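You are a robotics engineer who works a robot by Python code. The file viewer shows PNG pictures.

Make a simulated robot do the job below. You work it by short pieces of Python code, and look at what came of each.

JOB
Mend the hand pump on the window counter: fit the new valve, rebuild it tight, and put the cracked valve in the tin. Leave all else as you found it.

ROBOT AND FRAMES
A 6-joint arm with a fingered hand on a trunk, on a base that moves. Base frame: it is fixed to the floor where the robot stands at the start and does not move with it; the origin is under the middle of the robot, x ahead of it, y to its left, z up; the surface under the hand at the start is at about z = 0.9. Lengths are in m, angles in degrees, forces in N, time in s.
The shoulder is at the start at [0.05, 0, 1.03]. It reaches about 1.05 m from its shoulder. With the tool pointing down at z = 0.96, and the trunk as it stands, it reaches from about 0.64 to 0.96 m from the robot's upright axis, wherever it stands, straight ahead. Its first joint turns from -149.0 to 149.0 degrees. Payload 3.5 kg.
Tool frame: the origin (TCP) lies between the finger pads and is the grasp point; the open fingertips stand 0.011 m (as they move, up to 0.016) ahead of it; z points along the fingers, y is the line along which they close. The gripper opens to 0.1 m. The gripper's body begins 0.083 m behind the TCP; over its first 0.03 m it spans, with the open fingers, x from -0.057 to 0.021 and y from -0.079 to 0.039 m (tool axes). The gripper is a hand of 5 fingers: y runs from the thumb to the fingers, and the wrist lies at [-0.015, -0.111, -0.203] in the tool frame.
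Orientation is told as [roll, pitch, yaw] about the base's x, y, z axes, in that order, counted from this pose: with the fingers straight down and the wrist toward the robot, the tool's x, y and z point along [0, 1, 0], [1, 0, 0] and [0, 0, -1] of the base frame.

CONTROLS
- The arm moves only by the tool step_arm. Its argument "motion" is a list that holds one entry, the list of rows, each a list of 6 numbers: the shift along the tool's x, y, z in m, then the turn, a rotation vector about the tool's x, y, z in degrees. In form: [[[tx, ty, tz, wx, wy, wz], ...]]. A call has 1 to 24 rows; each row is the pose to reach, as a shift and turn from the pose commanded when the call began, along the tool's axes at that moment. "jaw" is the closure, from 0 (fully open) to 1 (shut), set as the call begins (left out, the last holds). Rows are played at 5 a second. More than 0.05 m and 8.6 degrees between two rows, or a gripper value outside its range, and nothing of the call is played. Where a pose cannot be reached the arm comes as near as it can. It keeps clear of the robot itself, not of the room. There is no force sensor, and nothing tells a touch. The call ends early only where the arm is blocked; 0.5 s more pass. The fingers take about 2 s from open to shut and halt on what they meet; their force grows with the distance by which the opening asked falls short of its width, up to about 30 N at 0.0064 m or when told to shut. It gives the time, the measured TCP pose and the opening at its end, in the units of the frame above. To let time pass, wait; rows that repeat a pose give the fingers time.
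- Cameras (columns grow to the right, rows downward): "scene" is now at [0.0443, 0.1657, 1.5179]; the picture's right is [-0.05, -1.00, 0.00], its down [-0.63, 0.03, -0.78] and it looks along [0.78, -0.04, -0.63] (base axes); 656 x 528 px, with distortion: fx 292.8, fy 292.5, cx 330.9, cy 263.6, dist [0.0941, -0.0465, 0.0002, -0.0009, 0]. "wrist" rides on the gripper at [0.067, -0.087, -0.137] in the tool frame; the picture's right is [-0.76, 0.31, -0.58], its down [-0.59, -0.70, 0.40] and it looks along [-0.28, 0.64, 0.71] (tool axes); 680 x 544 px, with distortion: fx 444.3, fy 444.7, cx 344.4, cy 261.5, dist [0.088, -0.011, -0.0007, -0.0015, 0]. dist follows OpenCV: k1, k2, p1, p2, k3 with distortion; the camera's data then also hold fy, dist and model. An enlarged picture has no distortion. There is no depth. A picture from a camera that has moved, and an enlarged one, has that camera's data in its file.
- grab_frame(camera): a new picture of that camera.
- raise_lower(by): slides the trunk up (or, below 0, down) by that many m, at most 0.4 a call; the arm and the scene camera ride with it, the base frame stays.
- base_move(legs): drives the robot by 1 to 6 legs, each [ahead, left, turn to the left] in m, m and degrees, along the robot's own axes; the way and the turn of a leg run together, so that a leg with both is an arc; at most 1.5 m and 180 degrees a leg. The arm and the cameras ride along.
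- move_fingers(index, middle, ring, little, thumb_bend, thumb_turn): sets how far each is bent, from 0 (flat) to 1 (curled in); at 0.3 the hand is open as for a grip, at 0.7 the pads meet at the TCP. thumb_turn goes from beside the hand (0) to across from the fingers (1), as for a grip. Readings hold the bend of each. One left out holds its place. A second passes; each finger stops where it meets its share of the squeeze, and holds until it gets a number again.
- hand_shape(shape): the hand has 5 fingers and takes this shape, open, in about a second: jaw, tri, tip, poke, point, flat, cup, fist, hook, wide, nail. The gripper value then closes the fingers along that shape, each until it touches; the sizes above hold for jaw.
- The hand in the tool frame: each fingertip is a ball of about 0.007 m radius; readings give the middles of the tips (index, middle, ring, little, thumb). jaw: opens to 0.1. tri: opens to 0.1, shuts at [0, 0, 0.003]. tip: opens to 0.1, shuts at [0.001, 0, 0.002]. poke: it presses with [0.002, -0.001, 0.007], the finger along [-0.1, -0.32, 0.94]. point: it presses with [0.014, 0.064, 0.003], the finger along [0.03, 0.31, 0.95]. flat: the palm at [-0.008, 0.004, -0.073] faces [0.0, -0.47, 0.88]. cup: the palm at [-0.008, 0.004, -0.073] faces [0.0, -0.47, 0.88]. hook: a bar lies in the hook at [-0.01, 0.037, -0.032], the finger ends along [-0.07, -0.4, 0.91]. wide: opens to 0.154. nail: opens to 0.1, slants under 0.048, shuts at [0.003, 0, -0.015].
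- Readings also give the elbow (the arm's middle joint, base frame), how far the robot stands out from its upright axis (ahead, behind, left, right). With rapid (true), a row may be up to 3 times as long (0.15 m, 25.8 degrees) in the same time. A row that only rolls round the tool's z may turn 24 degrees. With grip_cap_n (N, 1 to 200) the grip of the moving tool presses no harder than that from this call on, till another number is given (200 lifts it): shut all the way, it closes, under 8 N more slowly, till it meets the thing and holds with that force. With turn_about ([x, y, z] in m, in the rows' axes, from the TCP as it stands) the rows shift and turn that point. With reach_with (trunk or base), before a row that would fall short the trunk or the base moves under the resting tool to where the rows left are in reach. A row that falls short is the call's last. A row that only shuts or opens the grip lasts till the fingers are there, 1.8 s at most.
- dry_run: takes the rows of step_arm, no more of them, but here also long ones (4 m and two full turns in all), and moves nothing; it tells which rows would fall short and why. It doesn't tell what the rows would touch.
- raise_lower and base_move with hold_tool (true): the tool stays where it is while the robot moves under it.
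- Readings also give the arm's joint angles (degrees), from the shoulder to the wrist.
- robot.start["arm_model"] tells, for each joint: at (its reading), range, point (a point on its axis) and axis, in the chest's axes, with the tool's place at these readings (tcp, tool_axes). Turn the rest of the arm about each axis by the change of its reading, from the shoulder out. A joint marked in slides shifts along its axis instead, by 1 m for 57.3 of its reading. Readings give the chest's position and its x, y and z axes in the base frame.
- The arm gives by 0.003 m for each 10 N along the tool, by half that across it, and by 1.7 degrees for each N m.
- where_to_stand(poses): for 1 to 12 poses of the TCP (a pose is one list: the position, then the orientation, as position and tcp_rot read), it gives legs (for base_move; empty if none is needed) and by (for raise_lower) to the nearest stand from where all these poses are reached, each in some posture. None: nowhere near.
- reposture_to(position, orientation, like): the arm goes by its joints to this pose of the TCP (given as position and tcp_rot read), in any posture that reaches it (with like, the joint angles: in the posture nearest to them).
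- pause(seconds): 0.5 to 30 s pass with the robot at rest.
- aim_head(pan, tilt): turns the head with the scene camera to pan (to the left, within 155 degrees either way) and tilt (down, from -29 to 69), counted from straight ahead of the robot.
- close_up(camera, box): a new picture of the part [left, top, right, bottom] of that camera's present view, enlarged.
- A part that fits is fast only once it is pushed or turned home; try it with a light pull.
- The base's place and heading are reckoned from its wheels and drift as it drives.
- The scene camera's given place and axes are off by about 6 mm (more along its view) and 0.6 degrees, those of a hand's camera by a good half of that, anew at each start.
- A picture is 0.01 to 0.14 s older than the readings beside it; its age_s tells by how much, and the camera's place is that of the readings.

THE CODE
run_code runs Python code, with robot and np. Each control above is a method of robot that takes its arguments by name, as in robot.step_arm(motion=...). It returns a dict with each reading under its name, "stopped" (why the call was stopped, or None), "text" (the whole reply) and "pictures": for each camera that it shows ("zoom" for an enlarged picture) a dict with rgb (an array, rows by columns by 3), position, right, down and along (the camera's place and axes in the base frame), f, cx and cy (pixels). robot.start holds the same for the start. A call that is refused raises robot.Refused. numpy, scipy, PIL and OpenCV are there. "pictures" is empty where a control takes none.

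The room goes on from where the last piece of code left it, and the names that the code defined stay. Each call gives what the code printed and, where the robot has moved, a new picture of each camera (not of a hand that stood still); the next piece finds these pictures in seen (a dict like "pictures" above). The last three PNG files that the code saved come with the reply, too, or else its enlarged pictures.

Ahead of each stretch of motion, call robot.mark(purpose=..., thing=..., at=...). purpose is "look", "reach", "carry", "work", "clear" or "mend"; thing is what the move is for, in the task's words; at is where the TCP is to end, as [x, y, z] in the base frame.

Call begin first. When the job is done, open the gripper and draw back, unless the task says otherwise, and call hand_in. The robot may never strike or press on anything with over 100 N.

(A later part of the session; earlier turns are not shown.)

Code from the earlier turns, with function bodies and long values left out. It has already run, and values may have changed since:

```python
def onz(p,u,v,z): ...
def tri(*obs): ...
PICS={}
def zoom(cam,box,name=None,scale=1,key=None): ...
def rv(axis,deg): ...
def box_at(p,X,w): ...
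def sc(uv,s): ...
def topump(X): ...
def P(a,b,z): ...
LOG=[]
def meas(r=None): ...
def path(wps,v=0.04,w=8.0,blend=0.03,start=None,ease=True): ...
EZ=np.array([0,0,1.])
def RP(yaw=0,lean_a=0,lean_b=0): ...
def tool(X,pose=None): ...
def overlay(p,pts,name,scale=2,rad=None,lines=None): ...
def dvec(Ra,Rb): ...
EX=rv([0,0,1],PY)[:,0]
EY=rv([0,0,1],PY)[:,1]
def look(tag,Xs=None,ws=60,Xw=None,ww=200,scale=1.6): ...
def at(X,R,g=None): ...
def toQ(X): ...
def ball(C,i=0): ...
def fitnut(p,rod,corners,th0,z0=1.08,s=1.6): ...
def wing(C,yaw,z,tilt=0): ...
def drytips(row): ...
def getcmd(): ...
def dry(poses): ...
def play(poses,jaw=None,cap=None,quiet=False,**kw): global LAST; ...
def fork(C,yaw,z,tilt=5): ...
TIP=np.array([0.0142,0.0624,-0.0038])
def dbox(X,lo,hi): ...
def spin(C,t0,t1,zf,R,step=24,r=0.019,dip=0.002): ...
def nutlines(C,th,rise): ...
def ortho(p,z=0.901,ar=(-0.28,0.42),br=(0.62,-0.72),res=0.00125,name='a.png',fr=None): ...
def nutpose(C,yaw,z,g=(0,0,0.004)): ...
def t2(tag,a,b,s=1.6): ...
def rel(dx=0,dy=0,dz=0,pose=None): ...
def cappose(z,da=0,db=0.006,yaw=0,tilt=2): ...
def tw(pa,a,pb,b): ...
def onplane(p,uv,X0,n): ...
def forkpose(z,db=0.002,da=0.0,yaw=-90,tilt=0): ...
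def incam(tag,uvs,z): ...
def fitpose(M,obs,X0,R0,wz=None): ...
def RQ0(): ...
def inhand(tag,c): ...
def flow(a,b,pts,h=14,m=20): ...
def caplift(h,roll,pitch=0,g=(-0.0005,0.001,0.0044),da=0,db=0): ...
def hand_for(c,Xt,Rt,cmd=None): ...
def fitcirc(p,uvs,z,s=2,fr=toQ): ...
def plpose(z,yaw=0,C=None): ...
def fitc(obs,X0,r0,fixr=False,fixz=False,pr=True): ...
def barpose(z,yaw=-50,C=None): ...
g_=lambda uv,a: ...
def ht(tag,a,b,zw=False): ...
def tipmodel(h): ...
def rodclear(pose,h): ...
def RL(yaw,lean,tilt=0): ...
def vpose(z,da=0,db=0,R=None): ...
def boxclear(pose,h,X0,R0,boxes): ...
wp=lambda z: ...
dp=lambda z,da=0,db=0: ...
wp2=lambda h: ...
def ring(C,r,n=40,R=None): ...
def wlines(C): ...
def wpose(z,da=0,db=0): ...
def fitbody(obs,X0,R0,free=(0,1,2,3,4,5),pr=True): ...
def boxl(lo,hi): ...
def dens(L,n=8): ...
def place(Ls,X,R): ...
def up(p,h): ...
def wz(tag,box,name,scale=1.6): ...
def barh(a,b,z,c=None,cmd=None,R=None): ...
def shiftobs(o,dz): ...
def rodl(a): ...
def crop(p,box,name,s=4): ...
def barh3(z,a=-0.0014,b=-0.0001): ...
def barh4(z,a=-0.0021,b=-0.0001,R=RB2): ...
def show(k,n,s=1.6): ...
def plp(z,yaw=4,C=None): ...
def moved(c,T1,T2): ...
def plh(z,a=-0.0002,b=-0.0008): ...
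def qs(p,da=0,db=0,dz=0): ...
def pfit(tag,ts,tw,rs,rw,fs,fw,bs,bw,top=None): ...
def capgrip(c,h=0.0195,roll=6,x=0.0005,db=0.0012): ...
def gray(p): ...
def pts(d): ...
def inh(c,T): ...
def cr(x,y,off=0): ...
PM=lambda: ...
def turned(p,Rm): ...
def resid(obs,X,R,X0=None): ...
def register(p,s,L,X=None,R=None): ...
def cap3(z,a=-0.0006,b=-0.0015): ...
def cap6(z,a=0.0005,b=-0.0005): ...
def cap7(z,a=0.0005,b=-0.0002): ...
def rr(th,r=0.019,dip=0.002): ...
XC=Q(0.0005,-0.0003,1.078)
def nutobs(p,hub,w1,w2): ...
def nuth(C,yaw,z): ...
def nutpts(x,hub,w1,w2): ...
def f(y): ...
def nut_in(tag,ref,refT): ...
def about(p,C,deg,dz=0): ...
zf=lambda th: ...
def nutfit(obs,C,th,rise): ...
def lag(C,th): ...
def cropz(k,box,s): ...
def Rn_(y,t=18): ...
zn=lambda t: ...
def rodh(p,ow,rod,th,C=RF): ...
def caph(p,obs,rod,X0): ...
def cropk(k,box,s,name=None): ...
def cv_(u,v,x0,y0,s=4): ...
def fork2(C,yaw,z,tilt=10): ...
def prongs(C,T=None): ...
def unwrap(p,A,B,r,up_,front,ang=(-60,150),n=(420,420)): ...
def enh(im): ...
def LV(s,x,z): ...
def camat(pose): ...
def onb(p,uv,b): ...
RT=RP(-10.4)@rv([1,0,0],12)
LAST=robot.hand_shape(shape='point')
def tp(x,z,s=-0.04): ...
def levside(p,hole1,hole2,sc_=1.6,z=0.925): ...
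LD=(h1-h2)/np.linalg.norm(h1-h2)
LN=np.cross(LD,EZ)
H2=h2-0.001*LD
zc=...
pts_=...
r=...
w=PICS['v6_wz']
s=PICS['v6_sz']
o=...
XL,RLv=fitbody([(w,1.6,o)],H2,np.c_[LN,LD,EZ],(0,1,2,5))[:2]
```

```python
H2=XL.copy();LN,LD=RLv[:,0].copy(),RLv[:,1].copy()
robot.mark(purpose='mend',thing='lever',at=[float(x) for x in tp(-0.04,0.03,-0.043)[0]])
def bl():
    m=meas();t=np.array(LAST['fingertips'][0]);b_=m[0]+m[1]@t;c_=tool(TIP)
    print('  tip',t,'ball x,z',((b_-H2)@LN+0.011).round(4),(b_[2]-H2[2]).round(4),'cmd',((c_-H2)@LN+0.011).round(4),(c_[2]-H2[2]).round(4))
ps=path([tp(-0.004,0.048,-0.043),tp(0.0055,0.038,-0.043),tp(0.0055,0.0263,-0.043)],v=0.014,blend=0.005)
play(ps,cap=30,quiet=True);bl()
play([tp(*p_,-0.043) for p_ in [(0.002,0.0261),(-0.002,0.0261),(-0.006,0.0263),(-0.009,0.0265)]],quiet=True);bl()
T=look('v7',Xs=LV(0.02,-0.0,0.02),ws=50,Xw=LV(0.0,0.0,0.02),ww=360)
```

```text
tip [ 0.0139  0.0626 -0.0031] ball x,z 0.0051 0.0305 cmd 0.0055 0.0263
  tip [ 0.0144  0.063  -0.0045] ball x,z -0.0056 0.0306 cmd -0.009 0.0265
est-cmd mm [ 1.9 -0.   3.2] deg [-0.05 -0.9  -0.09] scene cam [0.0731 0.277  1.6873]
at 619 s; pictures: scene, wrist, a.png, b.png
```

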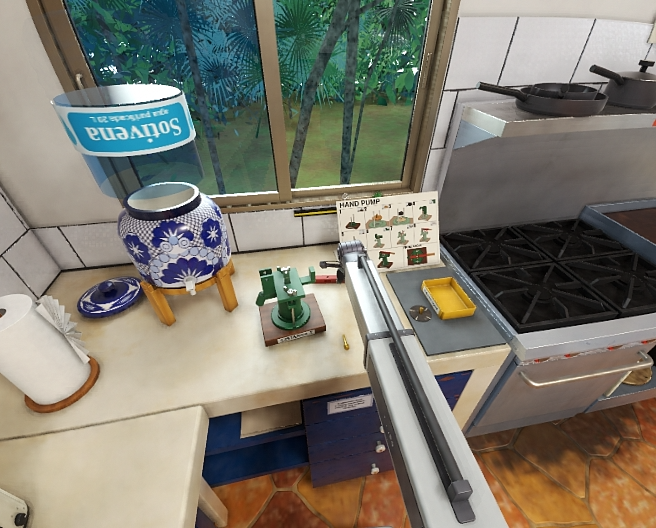

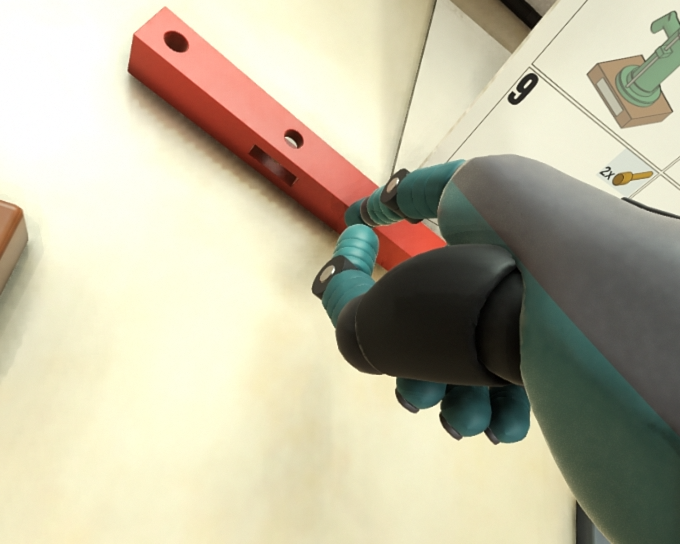

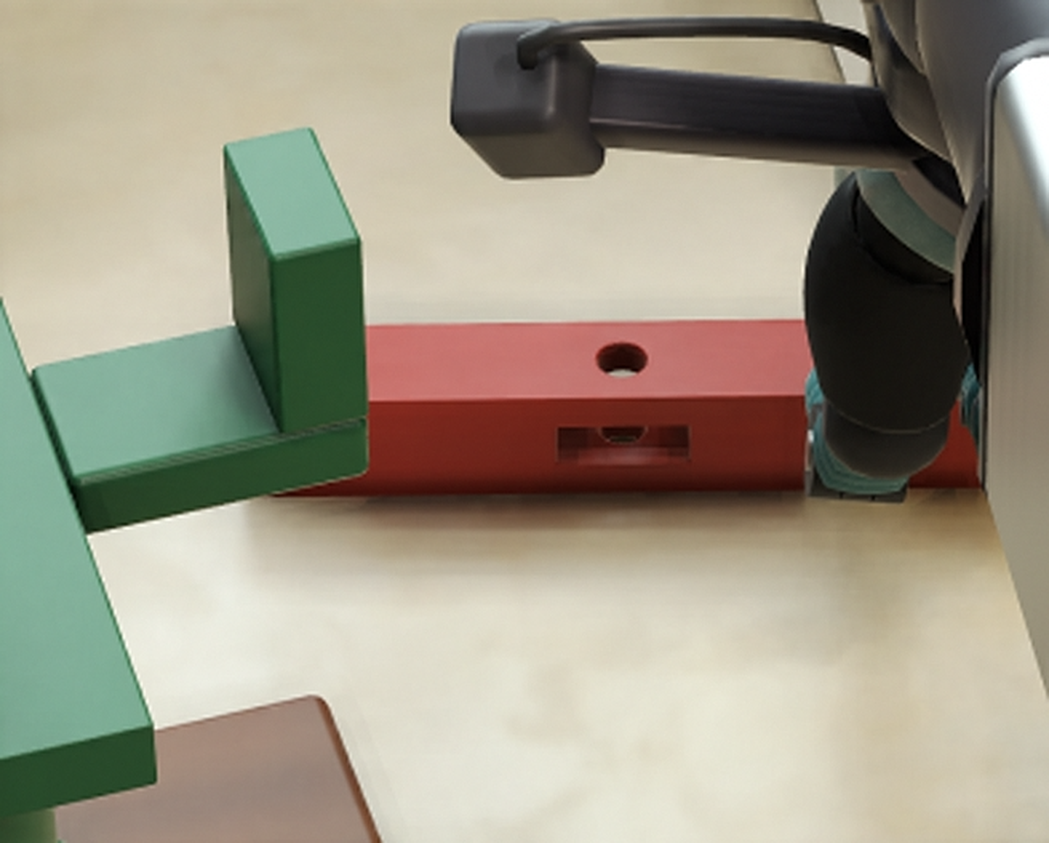

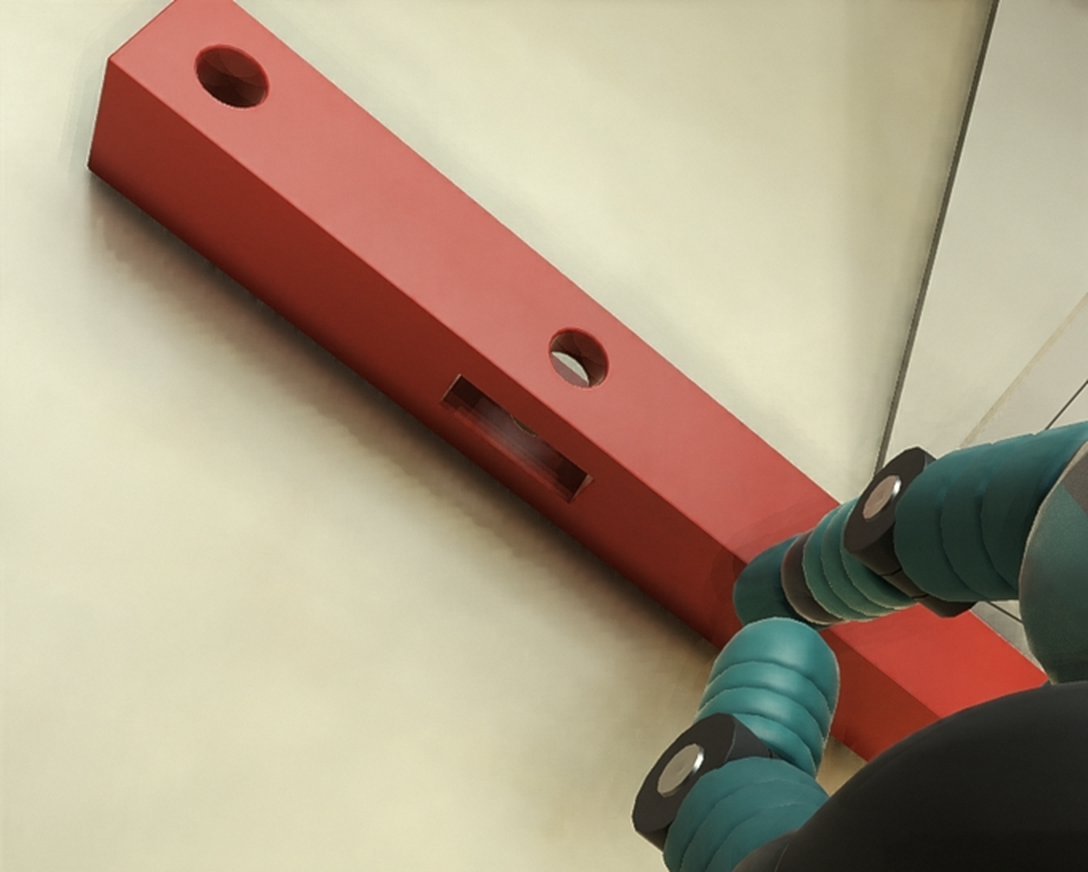

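```python
w=PICS['v7_wz']
o=[('p',(-0.011,0.072,0.024),(109,58)),('p',(-0.011,0.072,0),(88,167)),('p',(0,0.06,0.024),(232,76)),('p',(0,0,0.024),(578,358)),
 ('l',(-0.011,0.072,0.024),(-0.011,-0.1,0.024),[(700,529),(900,685)]),('l',(0.011,0.072,0.024),(0.011,-0.1,0.024),[(500,222),(800,472)]),('l',(-0.011,0.072,0),(-0.011,-0.1,0),[(400,407),(700,637)])]
X7,R7=fitbody([(w,1.6,o)],H2,np.c_[LN,LD,EZ],(0,1,2,3,4,5))[:2]
print('shift x,s,z',(X7-H2)@LN,(X7-H2)@LD,X7[2]-H2[2])
T=w['T'];tips=[T[0]+T[1]@np.array(t) for t in LAST['fingertips']]
for t in tips: print((R7.T@(t-X7)+[0.011,0,0]).round(4))
overlay(w,tips[:1],'b.png',1.6,rad=0.007)
print('cam',toQ(w['position']),LAST['joint angles'],LAST['elbow'],topump(np.array(LAST['elbow'])))
zoom('scene',box_at(PICS['v7_s'],P(0.1,-0.2,1.03),120),'a.png',1.6);
```

```text
Q [ 0.153  -0.1788  0.8983] P [ 0.1984 -0.1637  0.8983] rot about a,b,z (Q) [ -0.34   0.43 -17.59] res mm max/rms 0.33 0.14
shift x,s,z 0.0014470894763000469 0.0009774489221561762 -0.0002384659814670398
[-0.0075 -0.044   0.0311]
[-0.0815 -0.0671  0.0859]
[-0.0835 -0.0813  0.0911]
[-0.0796 -0.092   0.096 ]
[-0.0361 -0.0404  0.0566]
cam [ 0.0248 -0.1286  1.0906] [-5.3, 86.7, 0.0, 13.5, -4.2, -61.1, 10.2] [0.6898, 0.1684, 1.1631] [-0.0641 -0.2069  1.1631]
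at 619 s; pictures: b.png, a.png
```

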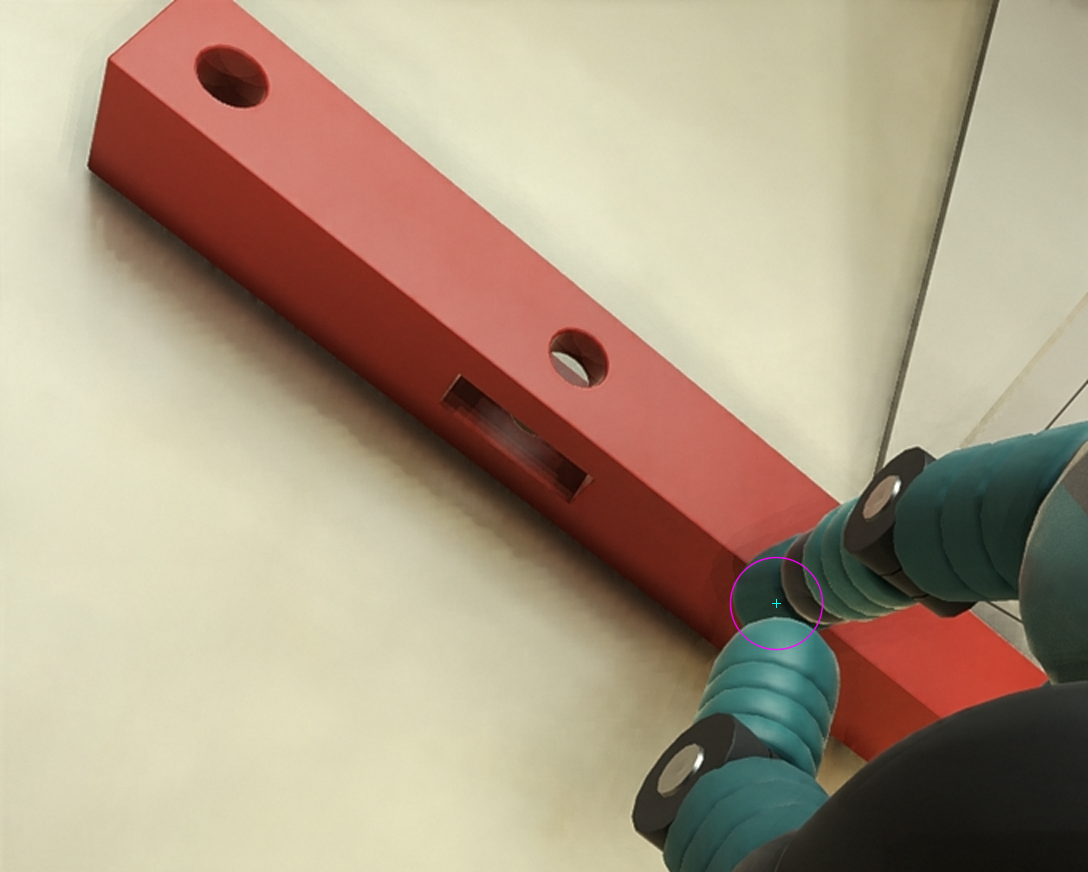

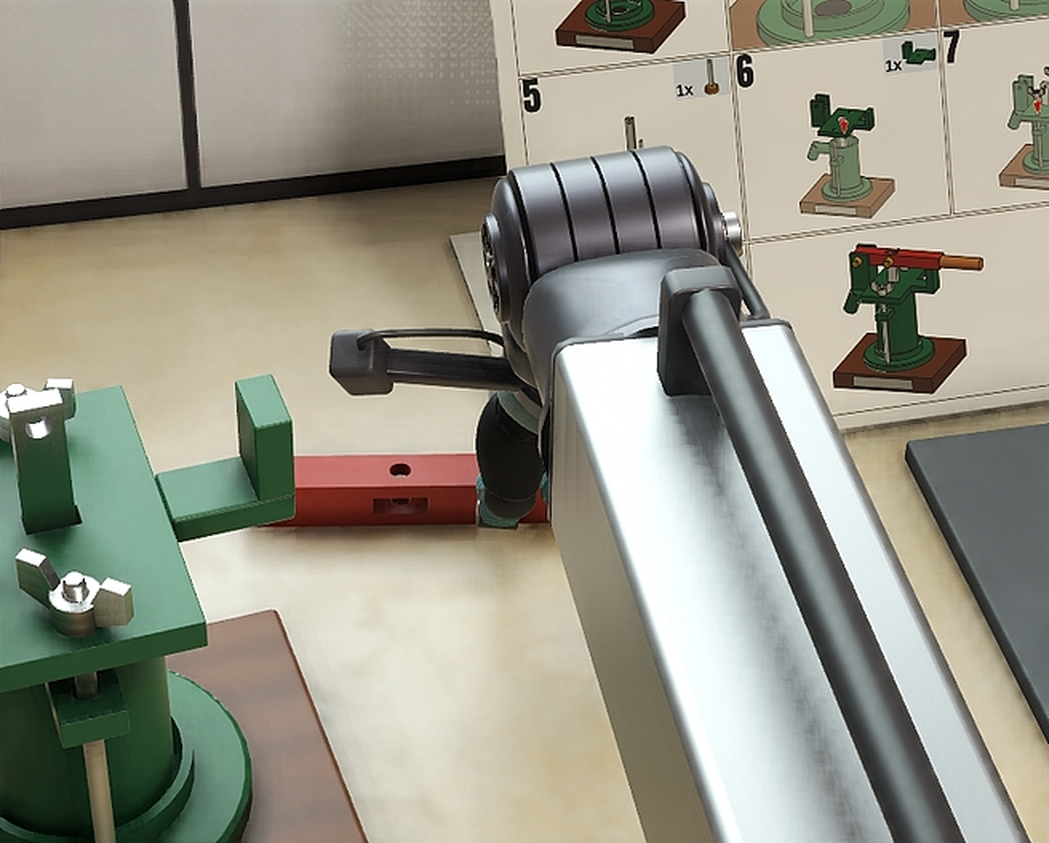

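```python
H2=H2+0.0007*LN
RT0=RT.copy()
def tq(x,z,tilt=17,yaw=-8,s=-0.043): return at(LV(s,x,z),RP(yaw)@rv([1,0,0],tilt),TIP)
robot.mark(purpose='mend',thing='lever',at=[float(x) for x in tq(0.002,0.031)[0]])
ps=path([tq(-0.008,0.046,13,-10),tq(0.0355,0.046),tq(0.0345,0.0135)],v=0.016,blend=0.01)
ps+=[tq(*p_) for p_ in [(0.0315,0.0132),(0.029,0.0148),(0.0255,0.019),(0.022,0.0226),(0.0185,0.0255)]]
print(len(ps),dry(ps))
play(ps,quiet=True);bl()
T=look('v8',Xs=LV(0.02,-0.0,0.02),ws=50,Xw=LV(0.0,0.005,0.02),ww=380)
```

```text
13 every row is in reach
  tip [ 0.0141  0.0635 -0.0046] ball x,z 0.0209 0.0236 cmd 0.0185 0.0255
est-cmd mm [ 0.2 -0.2 -1.6] deg [-0.07 -0.15  0.02] scene cam [0.0741 0.2771 1.6872]
at 622 s; pictures: scene, wrist, a.png, b.png
```

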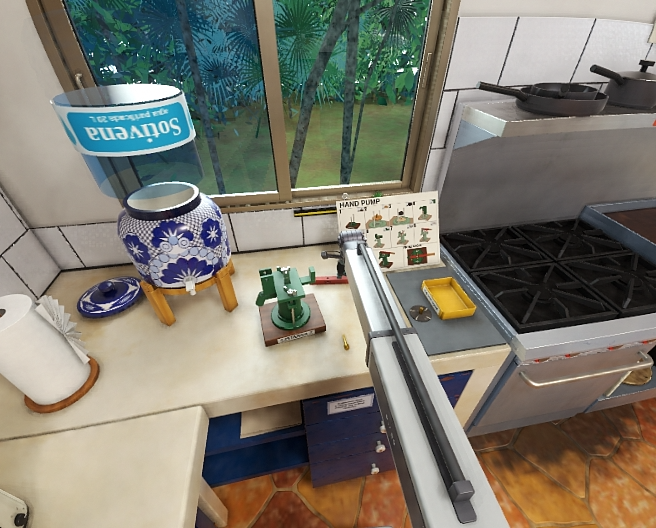

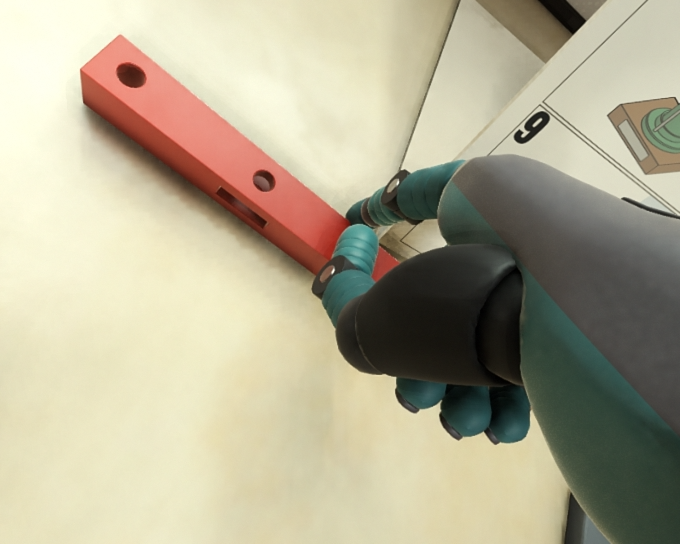

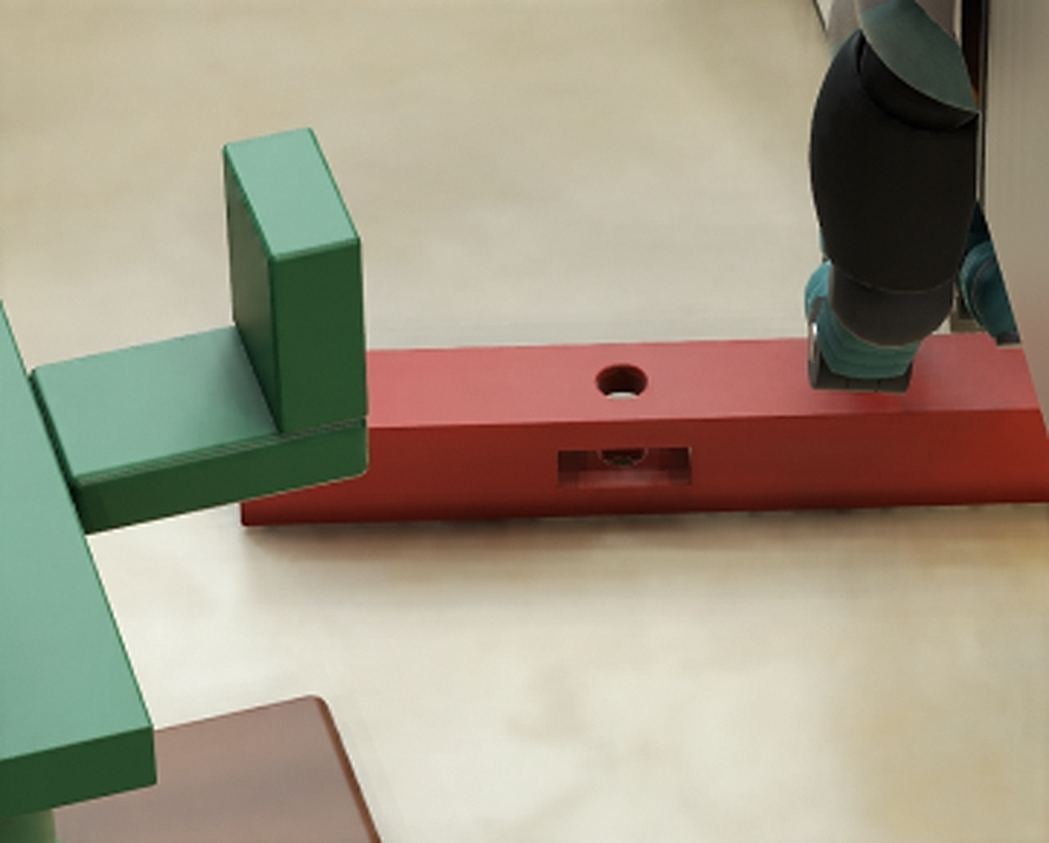

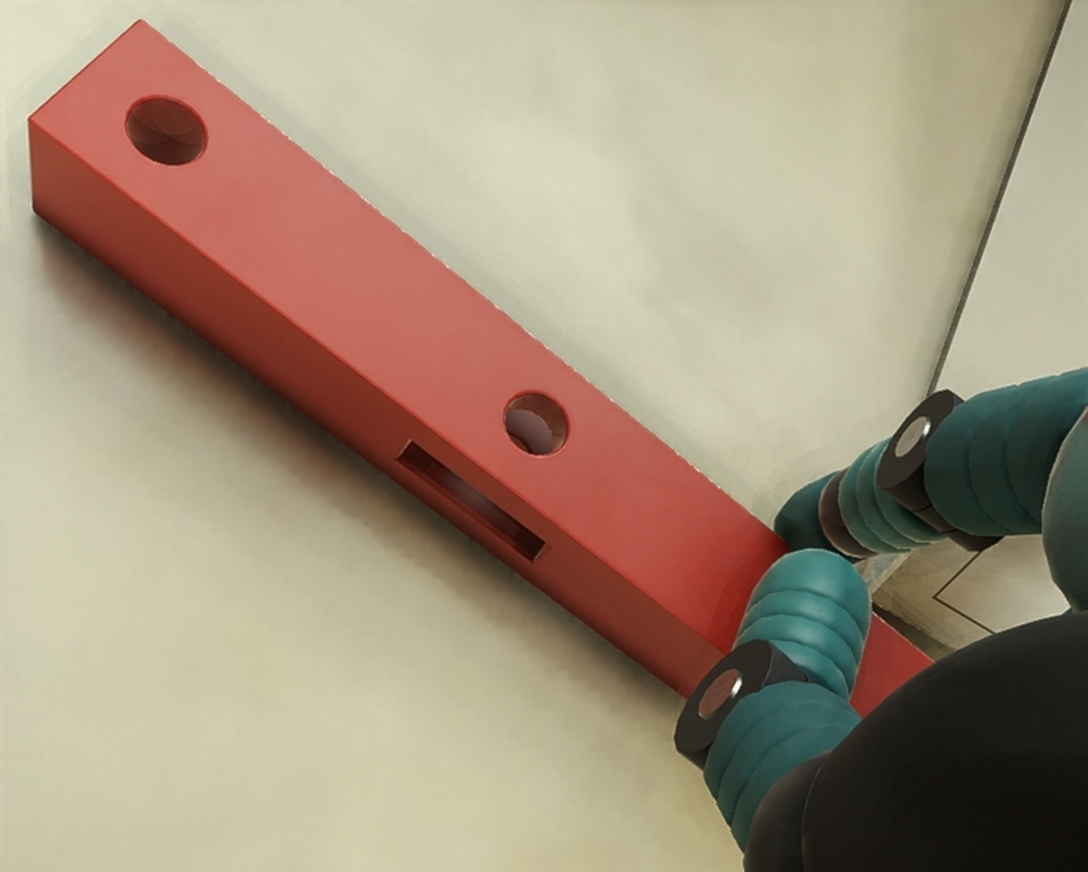

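```python
ps=[tq(0.020,0.020,s=-0.044),tq(0.017,0.0145,s=-0.046)]+path([tq(-0.024,0.0145,s=-0.046)],v=0.012,start=tq(0.017,0.0145,s=-0.046),ease=False)
ps+=path([tq(-0.019,0.018,s=-0.046),tq(-0.020,0.041,8,-4,s=-0.046),tq(-0.029,0.041,0,-2,s=-0.046)],v=0.014,w=7,blend=0.005,start=ps[-1],ease=False)
print(len(ps),dry(ps))
robot.mark(purpose='mend',thing='lever',at=[float(x) for x in ps[-1][0]])
play(ps,quiet=True);bl()
T=look('v9',Xs=LV(0.02,-0.04,0.02),ws=50,Xw=LV(0.0,-0.04,0.02),ww=400)
```

```text
9 every row is in reach
  tip [ 0.0139  0.0618 -0.0027] ball x,z -0.0305 0.0412 cmd -0.029 0.041
est-cmd mm [-0.8  0.9  0.7] deg [ 0.24  0.05 -0.14] scene cam [0.0735 0.277  1.6872]
at 624 s; pictures: scene, wrist, a.png, b.png
```

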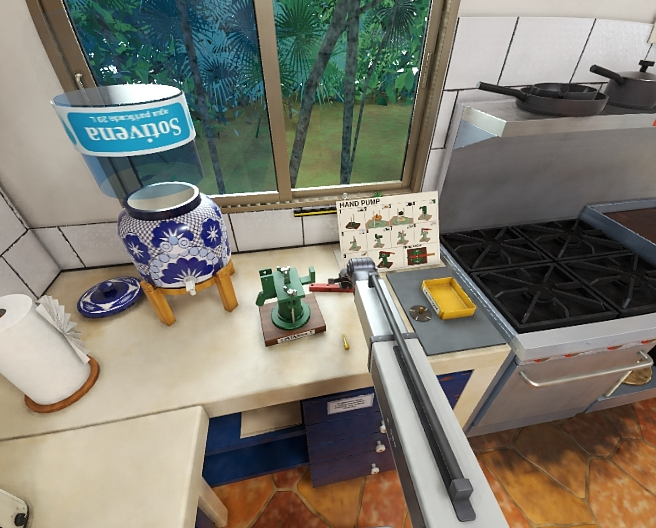

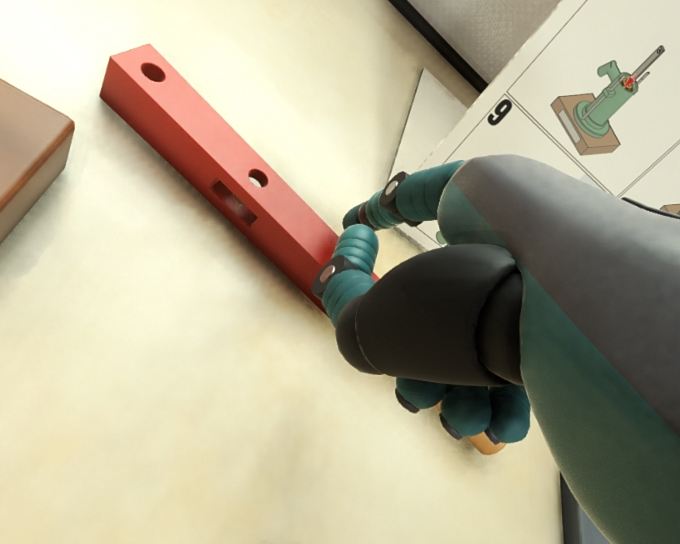

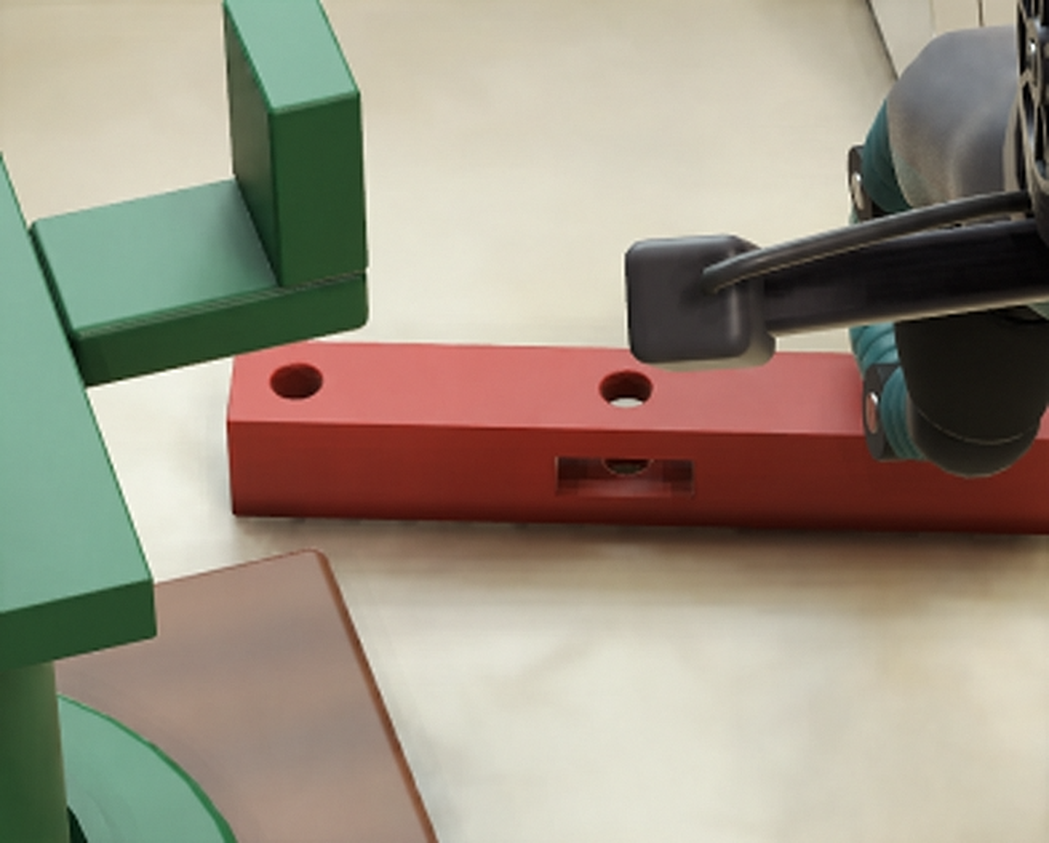

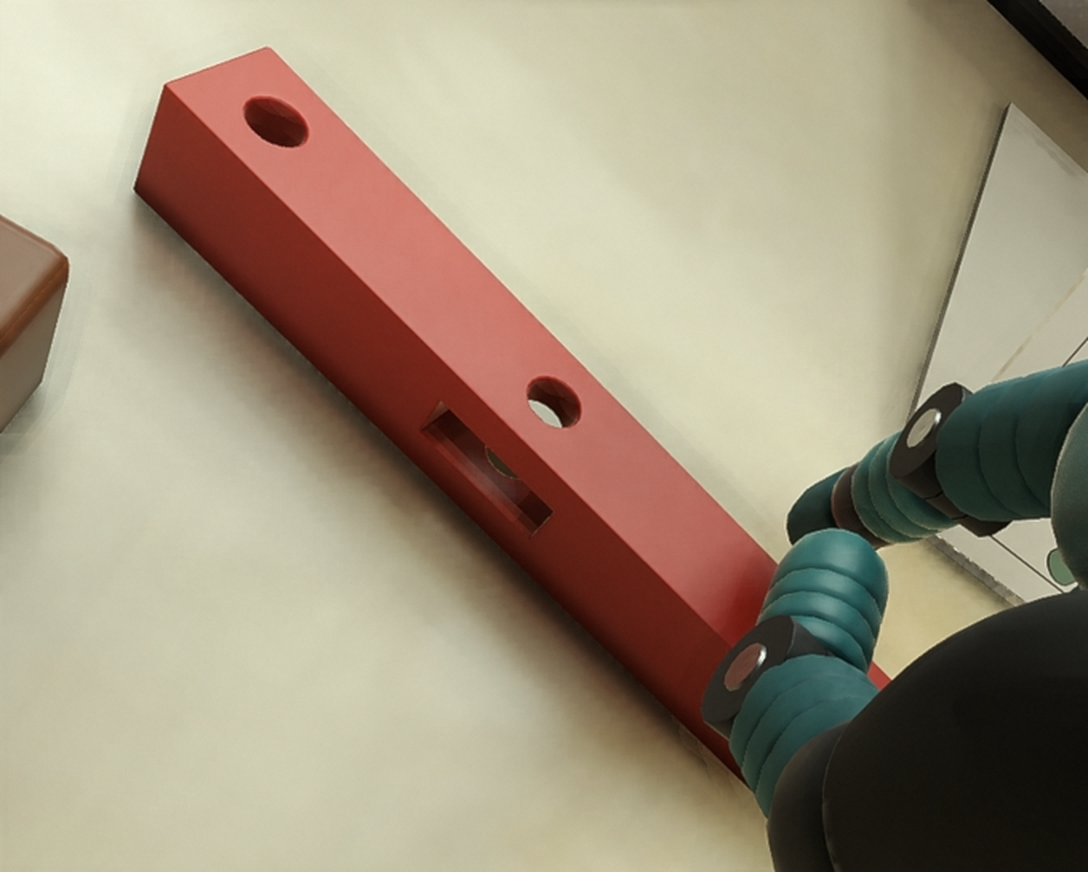

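```python
w=PICS['v9_wz']
o=[('p',(0.011,0.072,0.024),(269,46)),('p',(-0.011,0.072,0.024),(163,85)),('p',(-0.011,0.072,0),(134,188)),('p',(0,0.06,0.024),(276,121)),('p',(0,0,0.024),(553,402)),
 ('l',(-0.011,0.072,0.024),(-0.011,-0.1,0.024),[(720,641)]),('l',(0.011,0.072,0.024),(0.011,-0.1,0.024),[(775,562)]),('l',(-0.011,0.072,0),(-0.011,-0.1,0),[(740,778)])]
X9,R9=fitbody([(w,1.6,o)],H2-0.05*LN,np.c_[LN,LD,EZ],(0,1,2,5))[:2]
H2=X9.copy();LN,LD=R9[:,0].copy(),R9[:,1].copy()
T=w['T'];print('ball',R9.T@(T[0]+T[1]@np.array(LAST['fingertips'][0])-X9)+[0.011,0,0],'cmd',R9.T@(tool(TIP)-X9)+[0.011,0,0],'angle',np.degrees(np.arctan2(LD@EX,LD@EY)))
overlay(w,[T[0]+T[1]@np.array(LAST['fingertips'][0])],'b.png',1.6,rad=0.007,lines=[np.array([LV(0.072,0.022,0.024),LV(-0.0995,0.022,0.024)])])
```

```text
Q [ 0.1072 -0.165   0.8985] P [ 0.1512 -0.1563  0.8985] rot about a,b,z (Q) [  0.     0.   -20.34] res mm max/rms 0.36 0.2
ball [ 0.0193 -0.0461  0.0406] cmd [ 0.0207 -0.0463  0.041 ] angle 12.390993990897286
at 624 s; pictures: b.png
```

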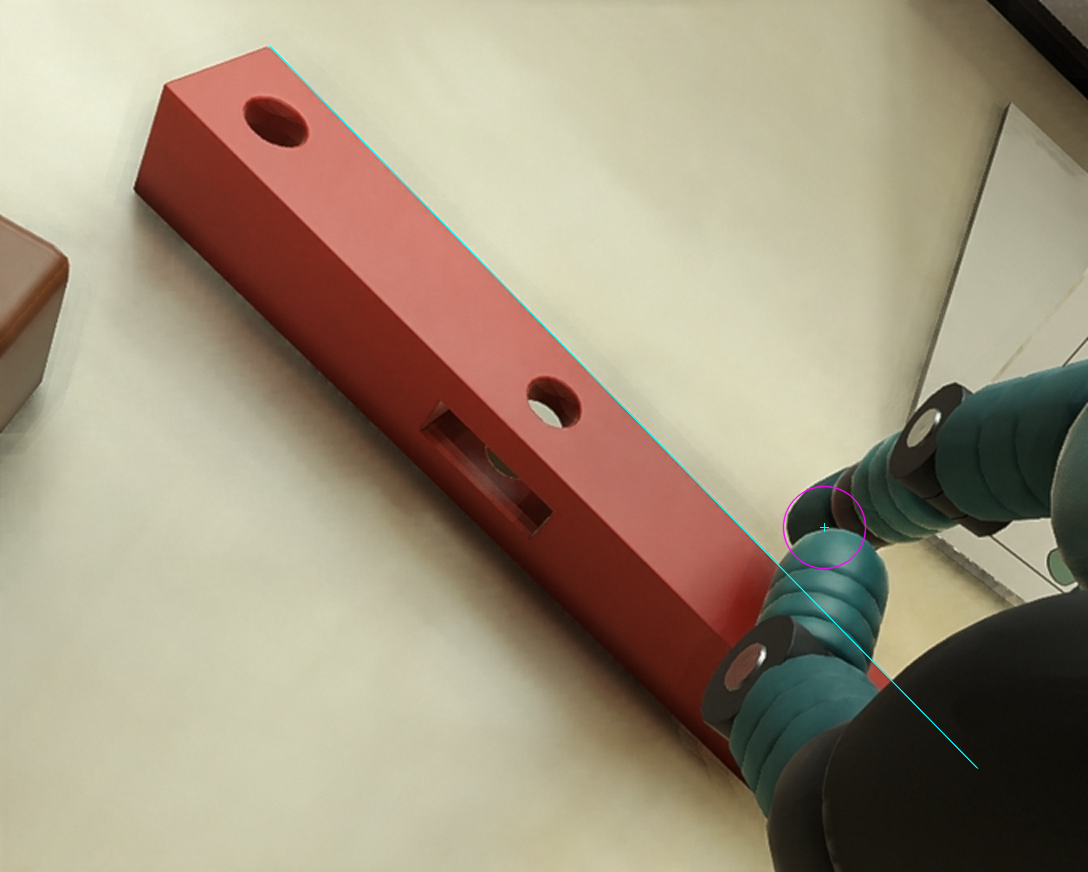

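```python
def tr(x,z): return tq(x,z,0,-2,-0.0455)
play([tr(0.0207,0.035),tr(0.0207,0.029),tr(0.0207,0.0255)],quiet=True);bl()
play([tr(*p_) for p_ in [(0.024,0.0254),(0.028,0.0255),(0.032,0.0256),(0.035,0.0254)]],quiet=True);bl()
T=look('v10',Xs=LV(0.02,0.02,0.02),ws=50,Xw=LV(0.0,0.02,0.02),ww=400)
```

```text
tip [ 0.0136  0.0658 -0.0046] ball x,z 0.0241 0.0273 cmd 0.0207 0.0255
  tip [ 0.0138  0.0606 -0.0034] ball x,z 0.0328 0.0241 cmd 0.035 0.0254
est-cmd mm [-1.2 -1.2 -0.3] deg [ 0.25  0.11 -0.1 ] scene cam [0.0735 0.277  1.6872]
at 627 s; pictures: scene, wrist, a.png, b.png
```

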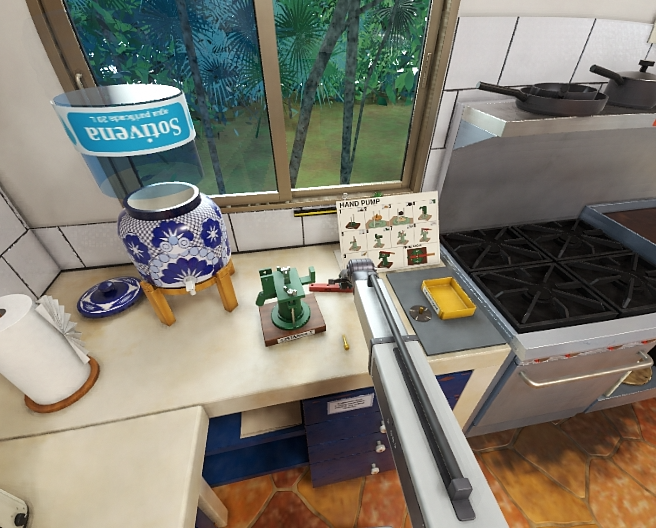

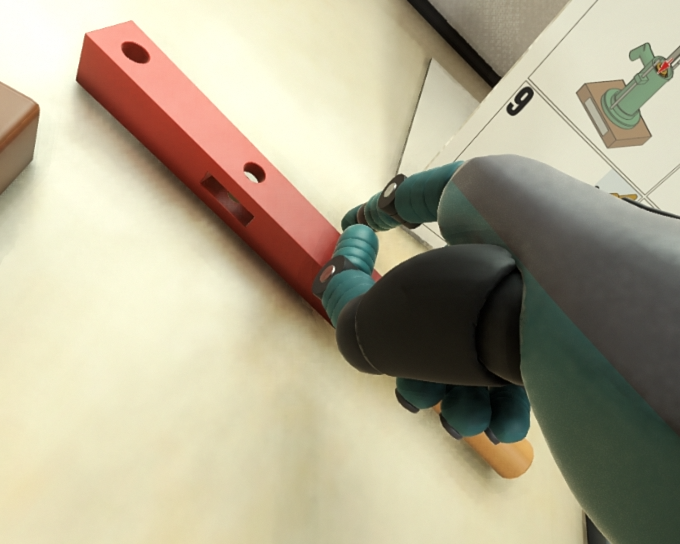

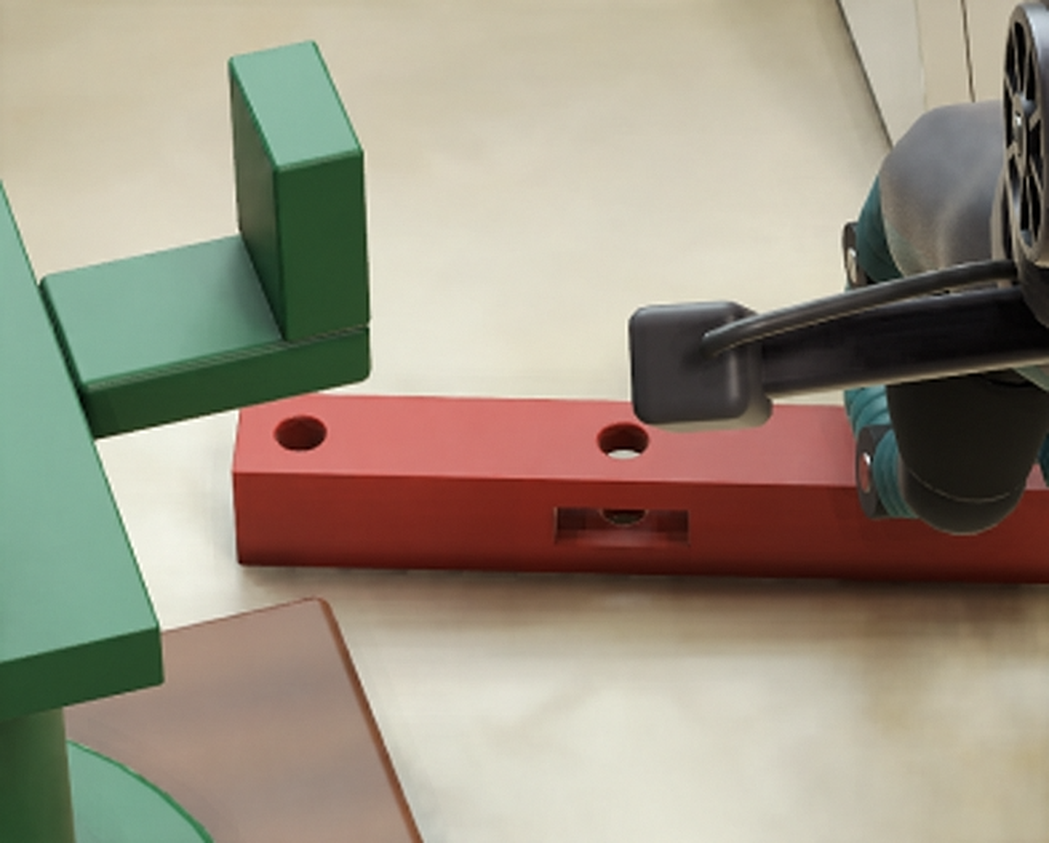

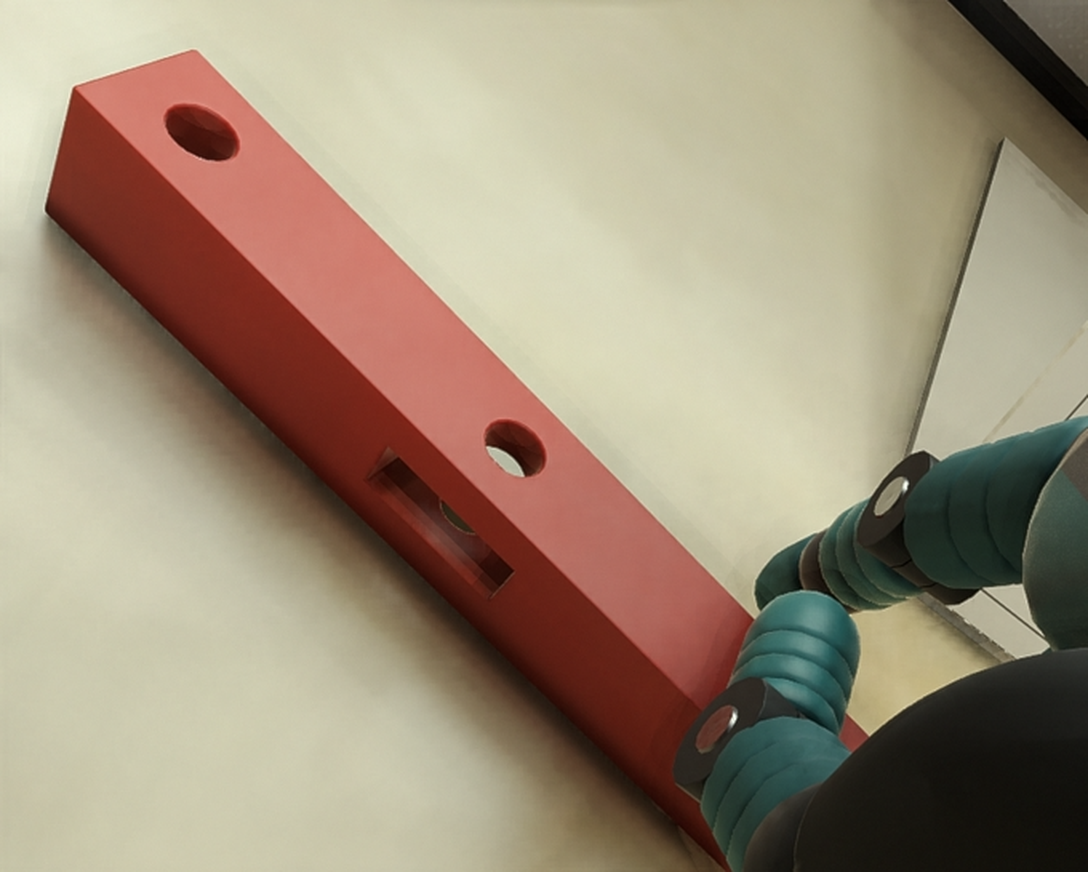

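```python
for j in robot.start['arm_model']['joints'] if 'joints' in robot.start['arm_model'] else [robot.start['arm_model']]: print(j)
w=PICS['v10_wz']
o=[('p',(0.011,0.072,0.024),(196,50)),('p',(-0.011,0.072,0.024),(73,88)),('p',(-0.011,0.072,0),(45,210)),('p',(0,0.06,0.024),(201,131)),('p',(0,0,0.024),(515,448)),
 ('l',(-0.011,0.072,0.024),(-0.011,-0.1,0.024),[(697,708)]),('l',(0.011,0.072,0.024),(0.011,-0.1,0.024),[(752,617)]),('l',(-0.011,0.072,0),(-0.011,-0.1,0),[(720,866)])]
X9,R9=fitbody([(w,1.6,o)],H2,np.c_[LN,LD,EZ],(0,1,2,5))[:2]
H2=X9.copy();LN,LD=R9[:,0].copy(),R9[:,1].copy();LA=np.degrees(np.arctan2(LD@EX,LD@EY));print(LA)
print('block corner',topump(onz(PICS['v9_wz'],*sc((68,259),1.6),0.927)),'lever end',topump(LV(0.072,0,0)))
def rollpose(phi,s=-0.075,ds=0,dx=0,dz=0,skew=6,h=0.018):
    Rm=rv(LD,-phi)    # top toward the robot
    E=LV(s+ds,dx,dz);c=E+Rm@(0.011*LN+h*EZ)
    R=Rm@RP(-LA)@rv([1,0,0],skew)
    return at(c,R,(0,-0.001,0.004))
for phi in (0,20,40,50,54):
    po=rollpose(phi,ds=-0.035*min(1,phi/30));print(phi,topump(po[0]).round(3),'cam',topump(tool((0.067,-0.087,-0.137),po)).round(3),'wrist',topump(tool((-0.015,-0.111,-0.203),po)).round(3),dry([po])[:110])
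print(dry([rollpose(54,ds=-0.035,dx=-0.03)]))
```

```text
{'at': [19.85, 113.79, 0.0, 9.62, 12.02, -78.71, -18.47], 'range': [[-147.0, 147.0], [38.0, 138.0], [0.0, 0.0], [0.0, 19.0], [-164.0, 164.0], [-115.0, 115.0], [-172.0, 172.0]], 'point': [[0.0505, -0.0002, -0.1297], [0.0506, -0.0002, 0.0003], [0.3605, -0.1121, 0.1453], [0.5223, -0.1706, 0.2211], [0.5223, -0.1706, 0.2211], [0.6084, -0.2016, 0.2613], [0.6475, -0.2016, 0.2094]], 'axis': [[-0.0006, 0.0002, -1.0], [-0.3396, -0.9406, 0.0], [0.0, 0.0, 0.0], [0.8609, -0.3108, 0.4029], [0.8609, -0.3108, 0.4029], [-0.2532, -0.9484, -0.1906], [0.6014, 0.0, -0.799]], 'slides': [False, False, False, True, False, False, False], 'tcp': [0.7195, -0.1866, 0.0583], 'tool_axes': [[0.0001, 1.0, 0.0001], [1.0, -0.0001, -0.0005], [-0.0005, 0.0001, -1.0]]}
Q [ 0.1066 -0.1659  0.898 ] P [ 0.1508 -0.1573  0.898 ] rot about a,b,z (Q) [  0.     0.   -20.25] res mm max/rms 0.48 0.19
12.29629820762063
block corner [ 0.1154 -0.0953  0.927 ] lever end [ 0.1553 -0.0847  0.898 ]
0 [ 0.136 -0.231  0.92 ] cam [ 0.08  -0.15   1.065] wrist [ 0.046 -0.227  1.133] every row is in reach
20 [ 0.123 -0.252  0.923] cam [ 0.023 -0.161  1.035] wrist [-0.033 -0.233  1.093] every row is in reach
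40 [ 0.112 -0.262  0.923] cam [-0.019 -0.164  0.988] wrist [-0.092 -0.232  1.029] every row is in reach
50 [ 0.108 -0.261  0.922] cam [-0.032 -0.162  0.96 ] wrist [-0.111 -0.228  0.99 ] would fall short: row 1 (row 1: the arm can't take that pose from this posture; short by 0.008 m and 9.0 degre
54 [ 0.106 -0.26   0.921] cam [-0.036 -0.161  0.948] wrist [-0.117 -0.227  0.974] every row is in reach
every row is in reach
at 627 s; pictures: scene, wrist
```

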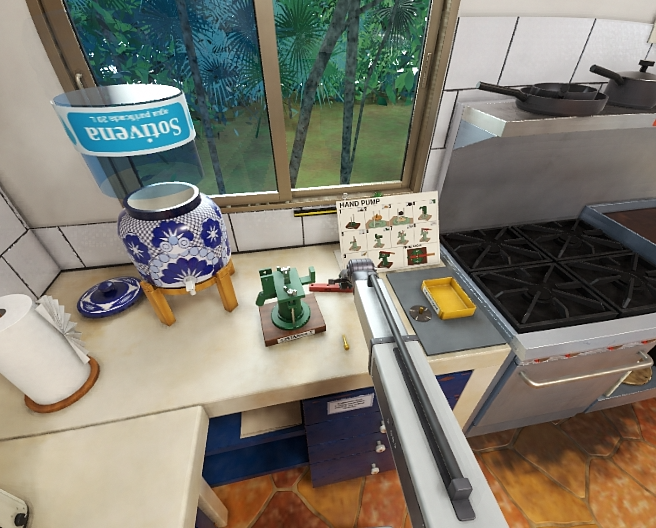

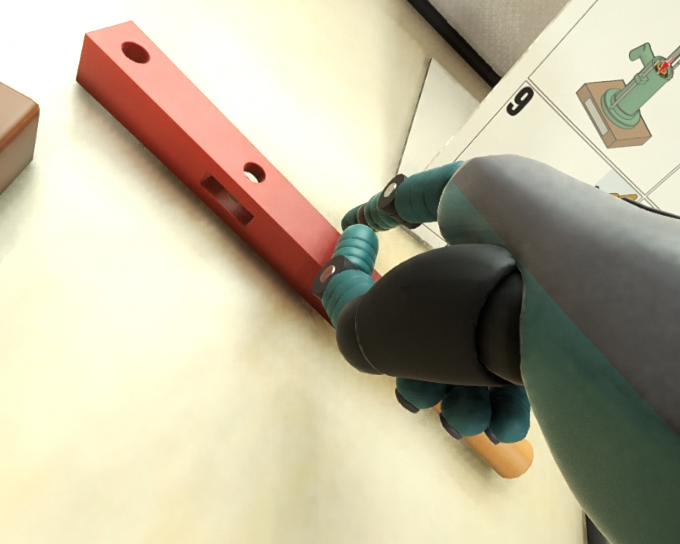

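```python
def rollp(phi,s=-0.07,ds=0,dx=0,dz=0,skew=-6,h=0.0172):
    Rm=rv(LD,phi)    # top away from the robot, about the far bottom edge
    E=LV(s+ds,0.022+dx,dz);c=E+Rm@(-0.011*LN+h*EZ)
    return at(c,Rm@RP(-LA)@rv([1,0,0],skew),(0,-0.001,0.004))
def lows(po,h=0.016):
    N,X,Rr=tipmodel(h);W=np.array([topump(tool(x,po)) for x in X])
    zt=W[:,2]-Rr-H2[2];i=zt.argmin()
    dc=((0.2166+(W[:,2]-0.901)*0.577)-W[:,0])*0.866-Rr;dc[W[:,1]>-0.22]=9;j=dc.argmin()
    return 'table %.4f %s card %.3f %s'%(zt[i],N[i],dc[j],N[j])
PUMPB=[((-0.0656,-0.04,-0.012),(0.0656,0.04,0)),((-0.014,-0.085,-0.012),(0.014,-0.04,0.036)),((-0.085,-0.09,-0.18),(0.085,0.09,-0.149))]
def rseq(t,phi): 
    return dict(ds=-0.04*min(1,t*1.6),dx=-0.062*t)
for t,phi,dz in ((0,0,0),(0.3,5,0),(0.6,18,0),(0.85,36,0),(1,50,0.001),(1,58,0.004),(1,62,0.0055)):
    po=rollp(phi,dz=dz,**rseq(t,phi));print(phi,topump(po[0]).round(3),lows(po),boxclear(po,0.016,XC,RQ0(),PUMPB),'end',topump(LV(0.072+rseq(t,phi)['ds'],rseq(t,phi)['dx'],0)).round(3)[:2],dry([po])[:70])
po=rollp(62,dz=0.006,ds=-0.04,dx=-0.062+0.02);print(lows(po),dry([po]))
```

```text
0 [ 0.136 -0.226  0.919] table 0.0086 th card 0.057 idx (0.0228, 'cam') end [ 0.155 -0.085] every row is in reach
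5 [ 0.116 -0.241  0.92 ] table 0.0108 th card 0.074 idx (0.0374, 'cam') end [ 0.133 -0.099] every row is in reach
18 [ 0.099 -0.257  0.921] table 0.0097 idx card 0.087 idx (0.0625, 'cam') end [ 0.111 -0.114] every row is in reach
36 [ 0.091 -0.257  0.921] table 0.0053 idx card 0.078 idx (0.085, 'cam') end [ 0.095 -0.113] every row is in reach
50 [ 0.087 -0.256  0.921] table 0.0020 idx card 0.064 palm+ (0.1118, 'cam') end [ 0.086 -0.111] would fall short: row 1 (row 1: joint 3 at its end (1 is at the should
58 [ 0.09  -0.257  0.922] table 0.0024 idx card 0.052 palm+ (0.1328, 'cam') end [ 0.086 -0.111] would fall short: row 1 (row 1: joint 3 at its end (1 is at the should
62 [ 0.091 -0.257  0.923] table 0.0025 idx card 0.047 palm+ (0.1434, 'cam') end [ 0.086 -0.111] would fall short: row 1 (row 1: joint 3 at its end (1 is at the should
table 0.0030 idx card 0.030 palm+ would fall short: row 1 (row 1: joint 3 at its end (1 is at the shoulder); short by 0.015 m and 20.0 degrees; no clear posture reaches the last pose from here; it does with the base 0.2 m ahead and 0.0 to the left; with reach_with the robot looks for a place from which the rows are in reach)
at 627 s; pictures: scene, wrist
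```

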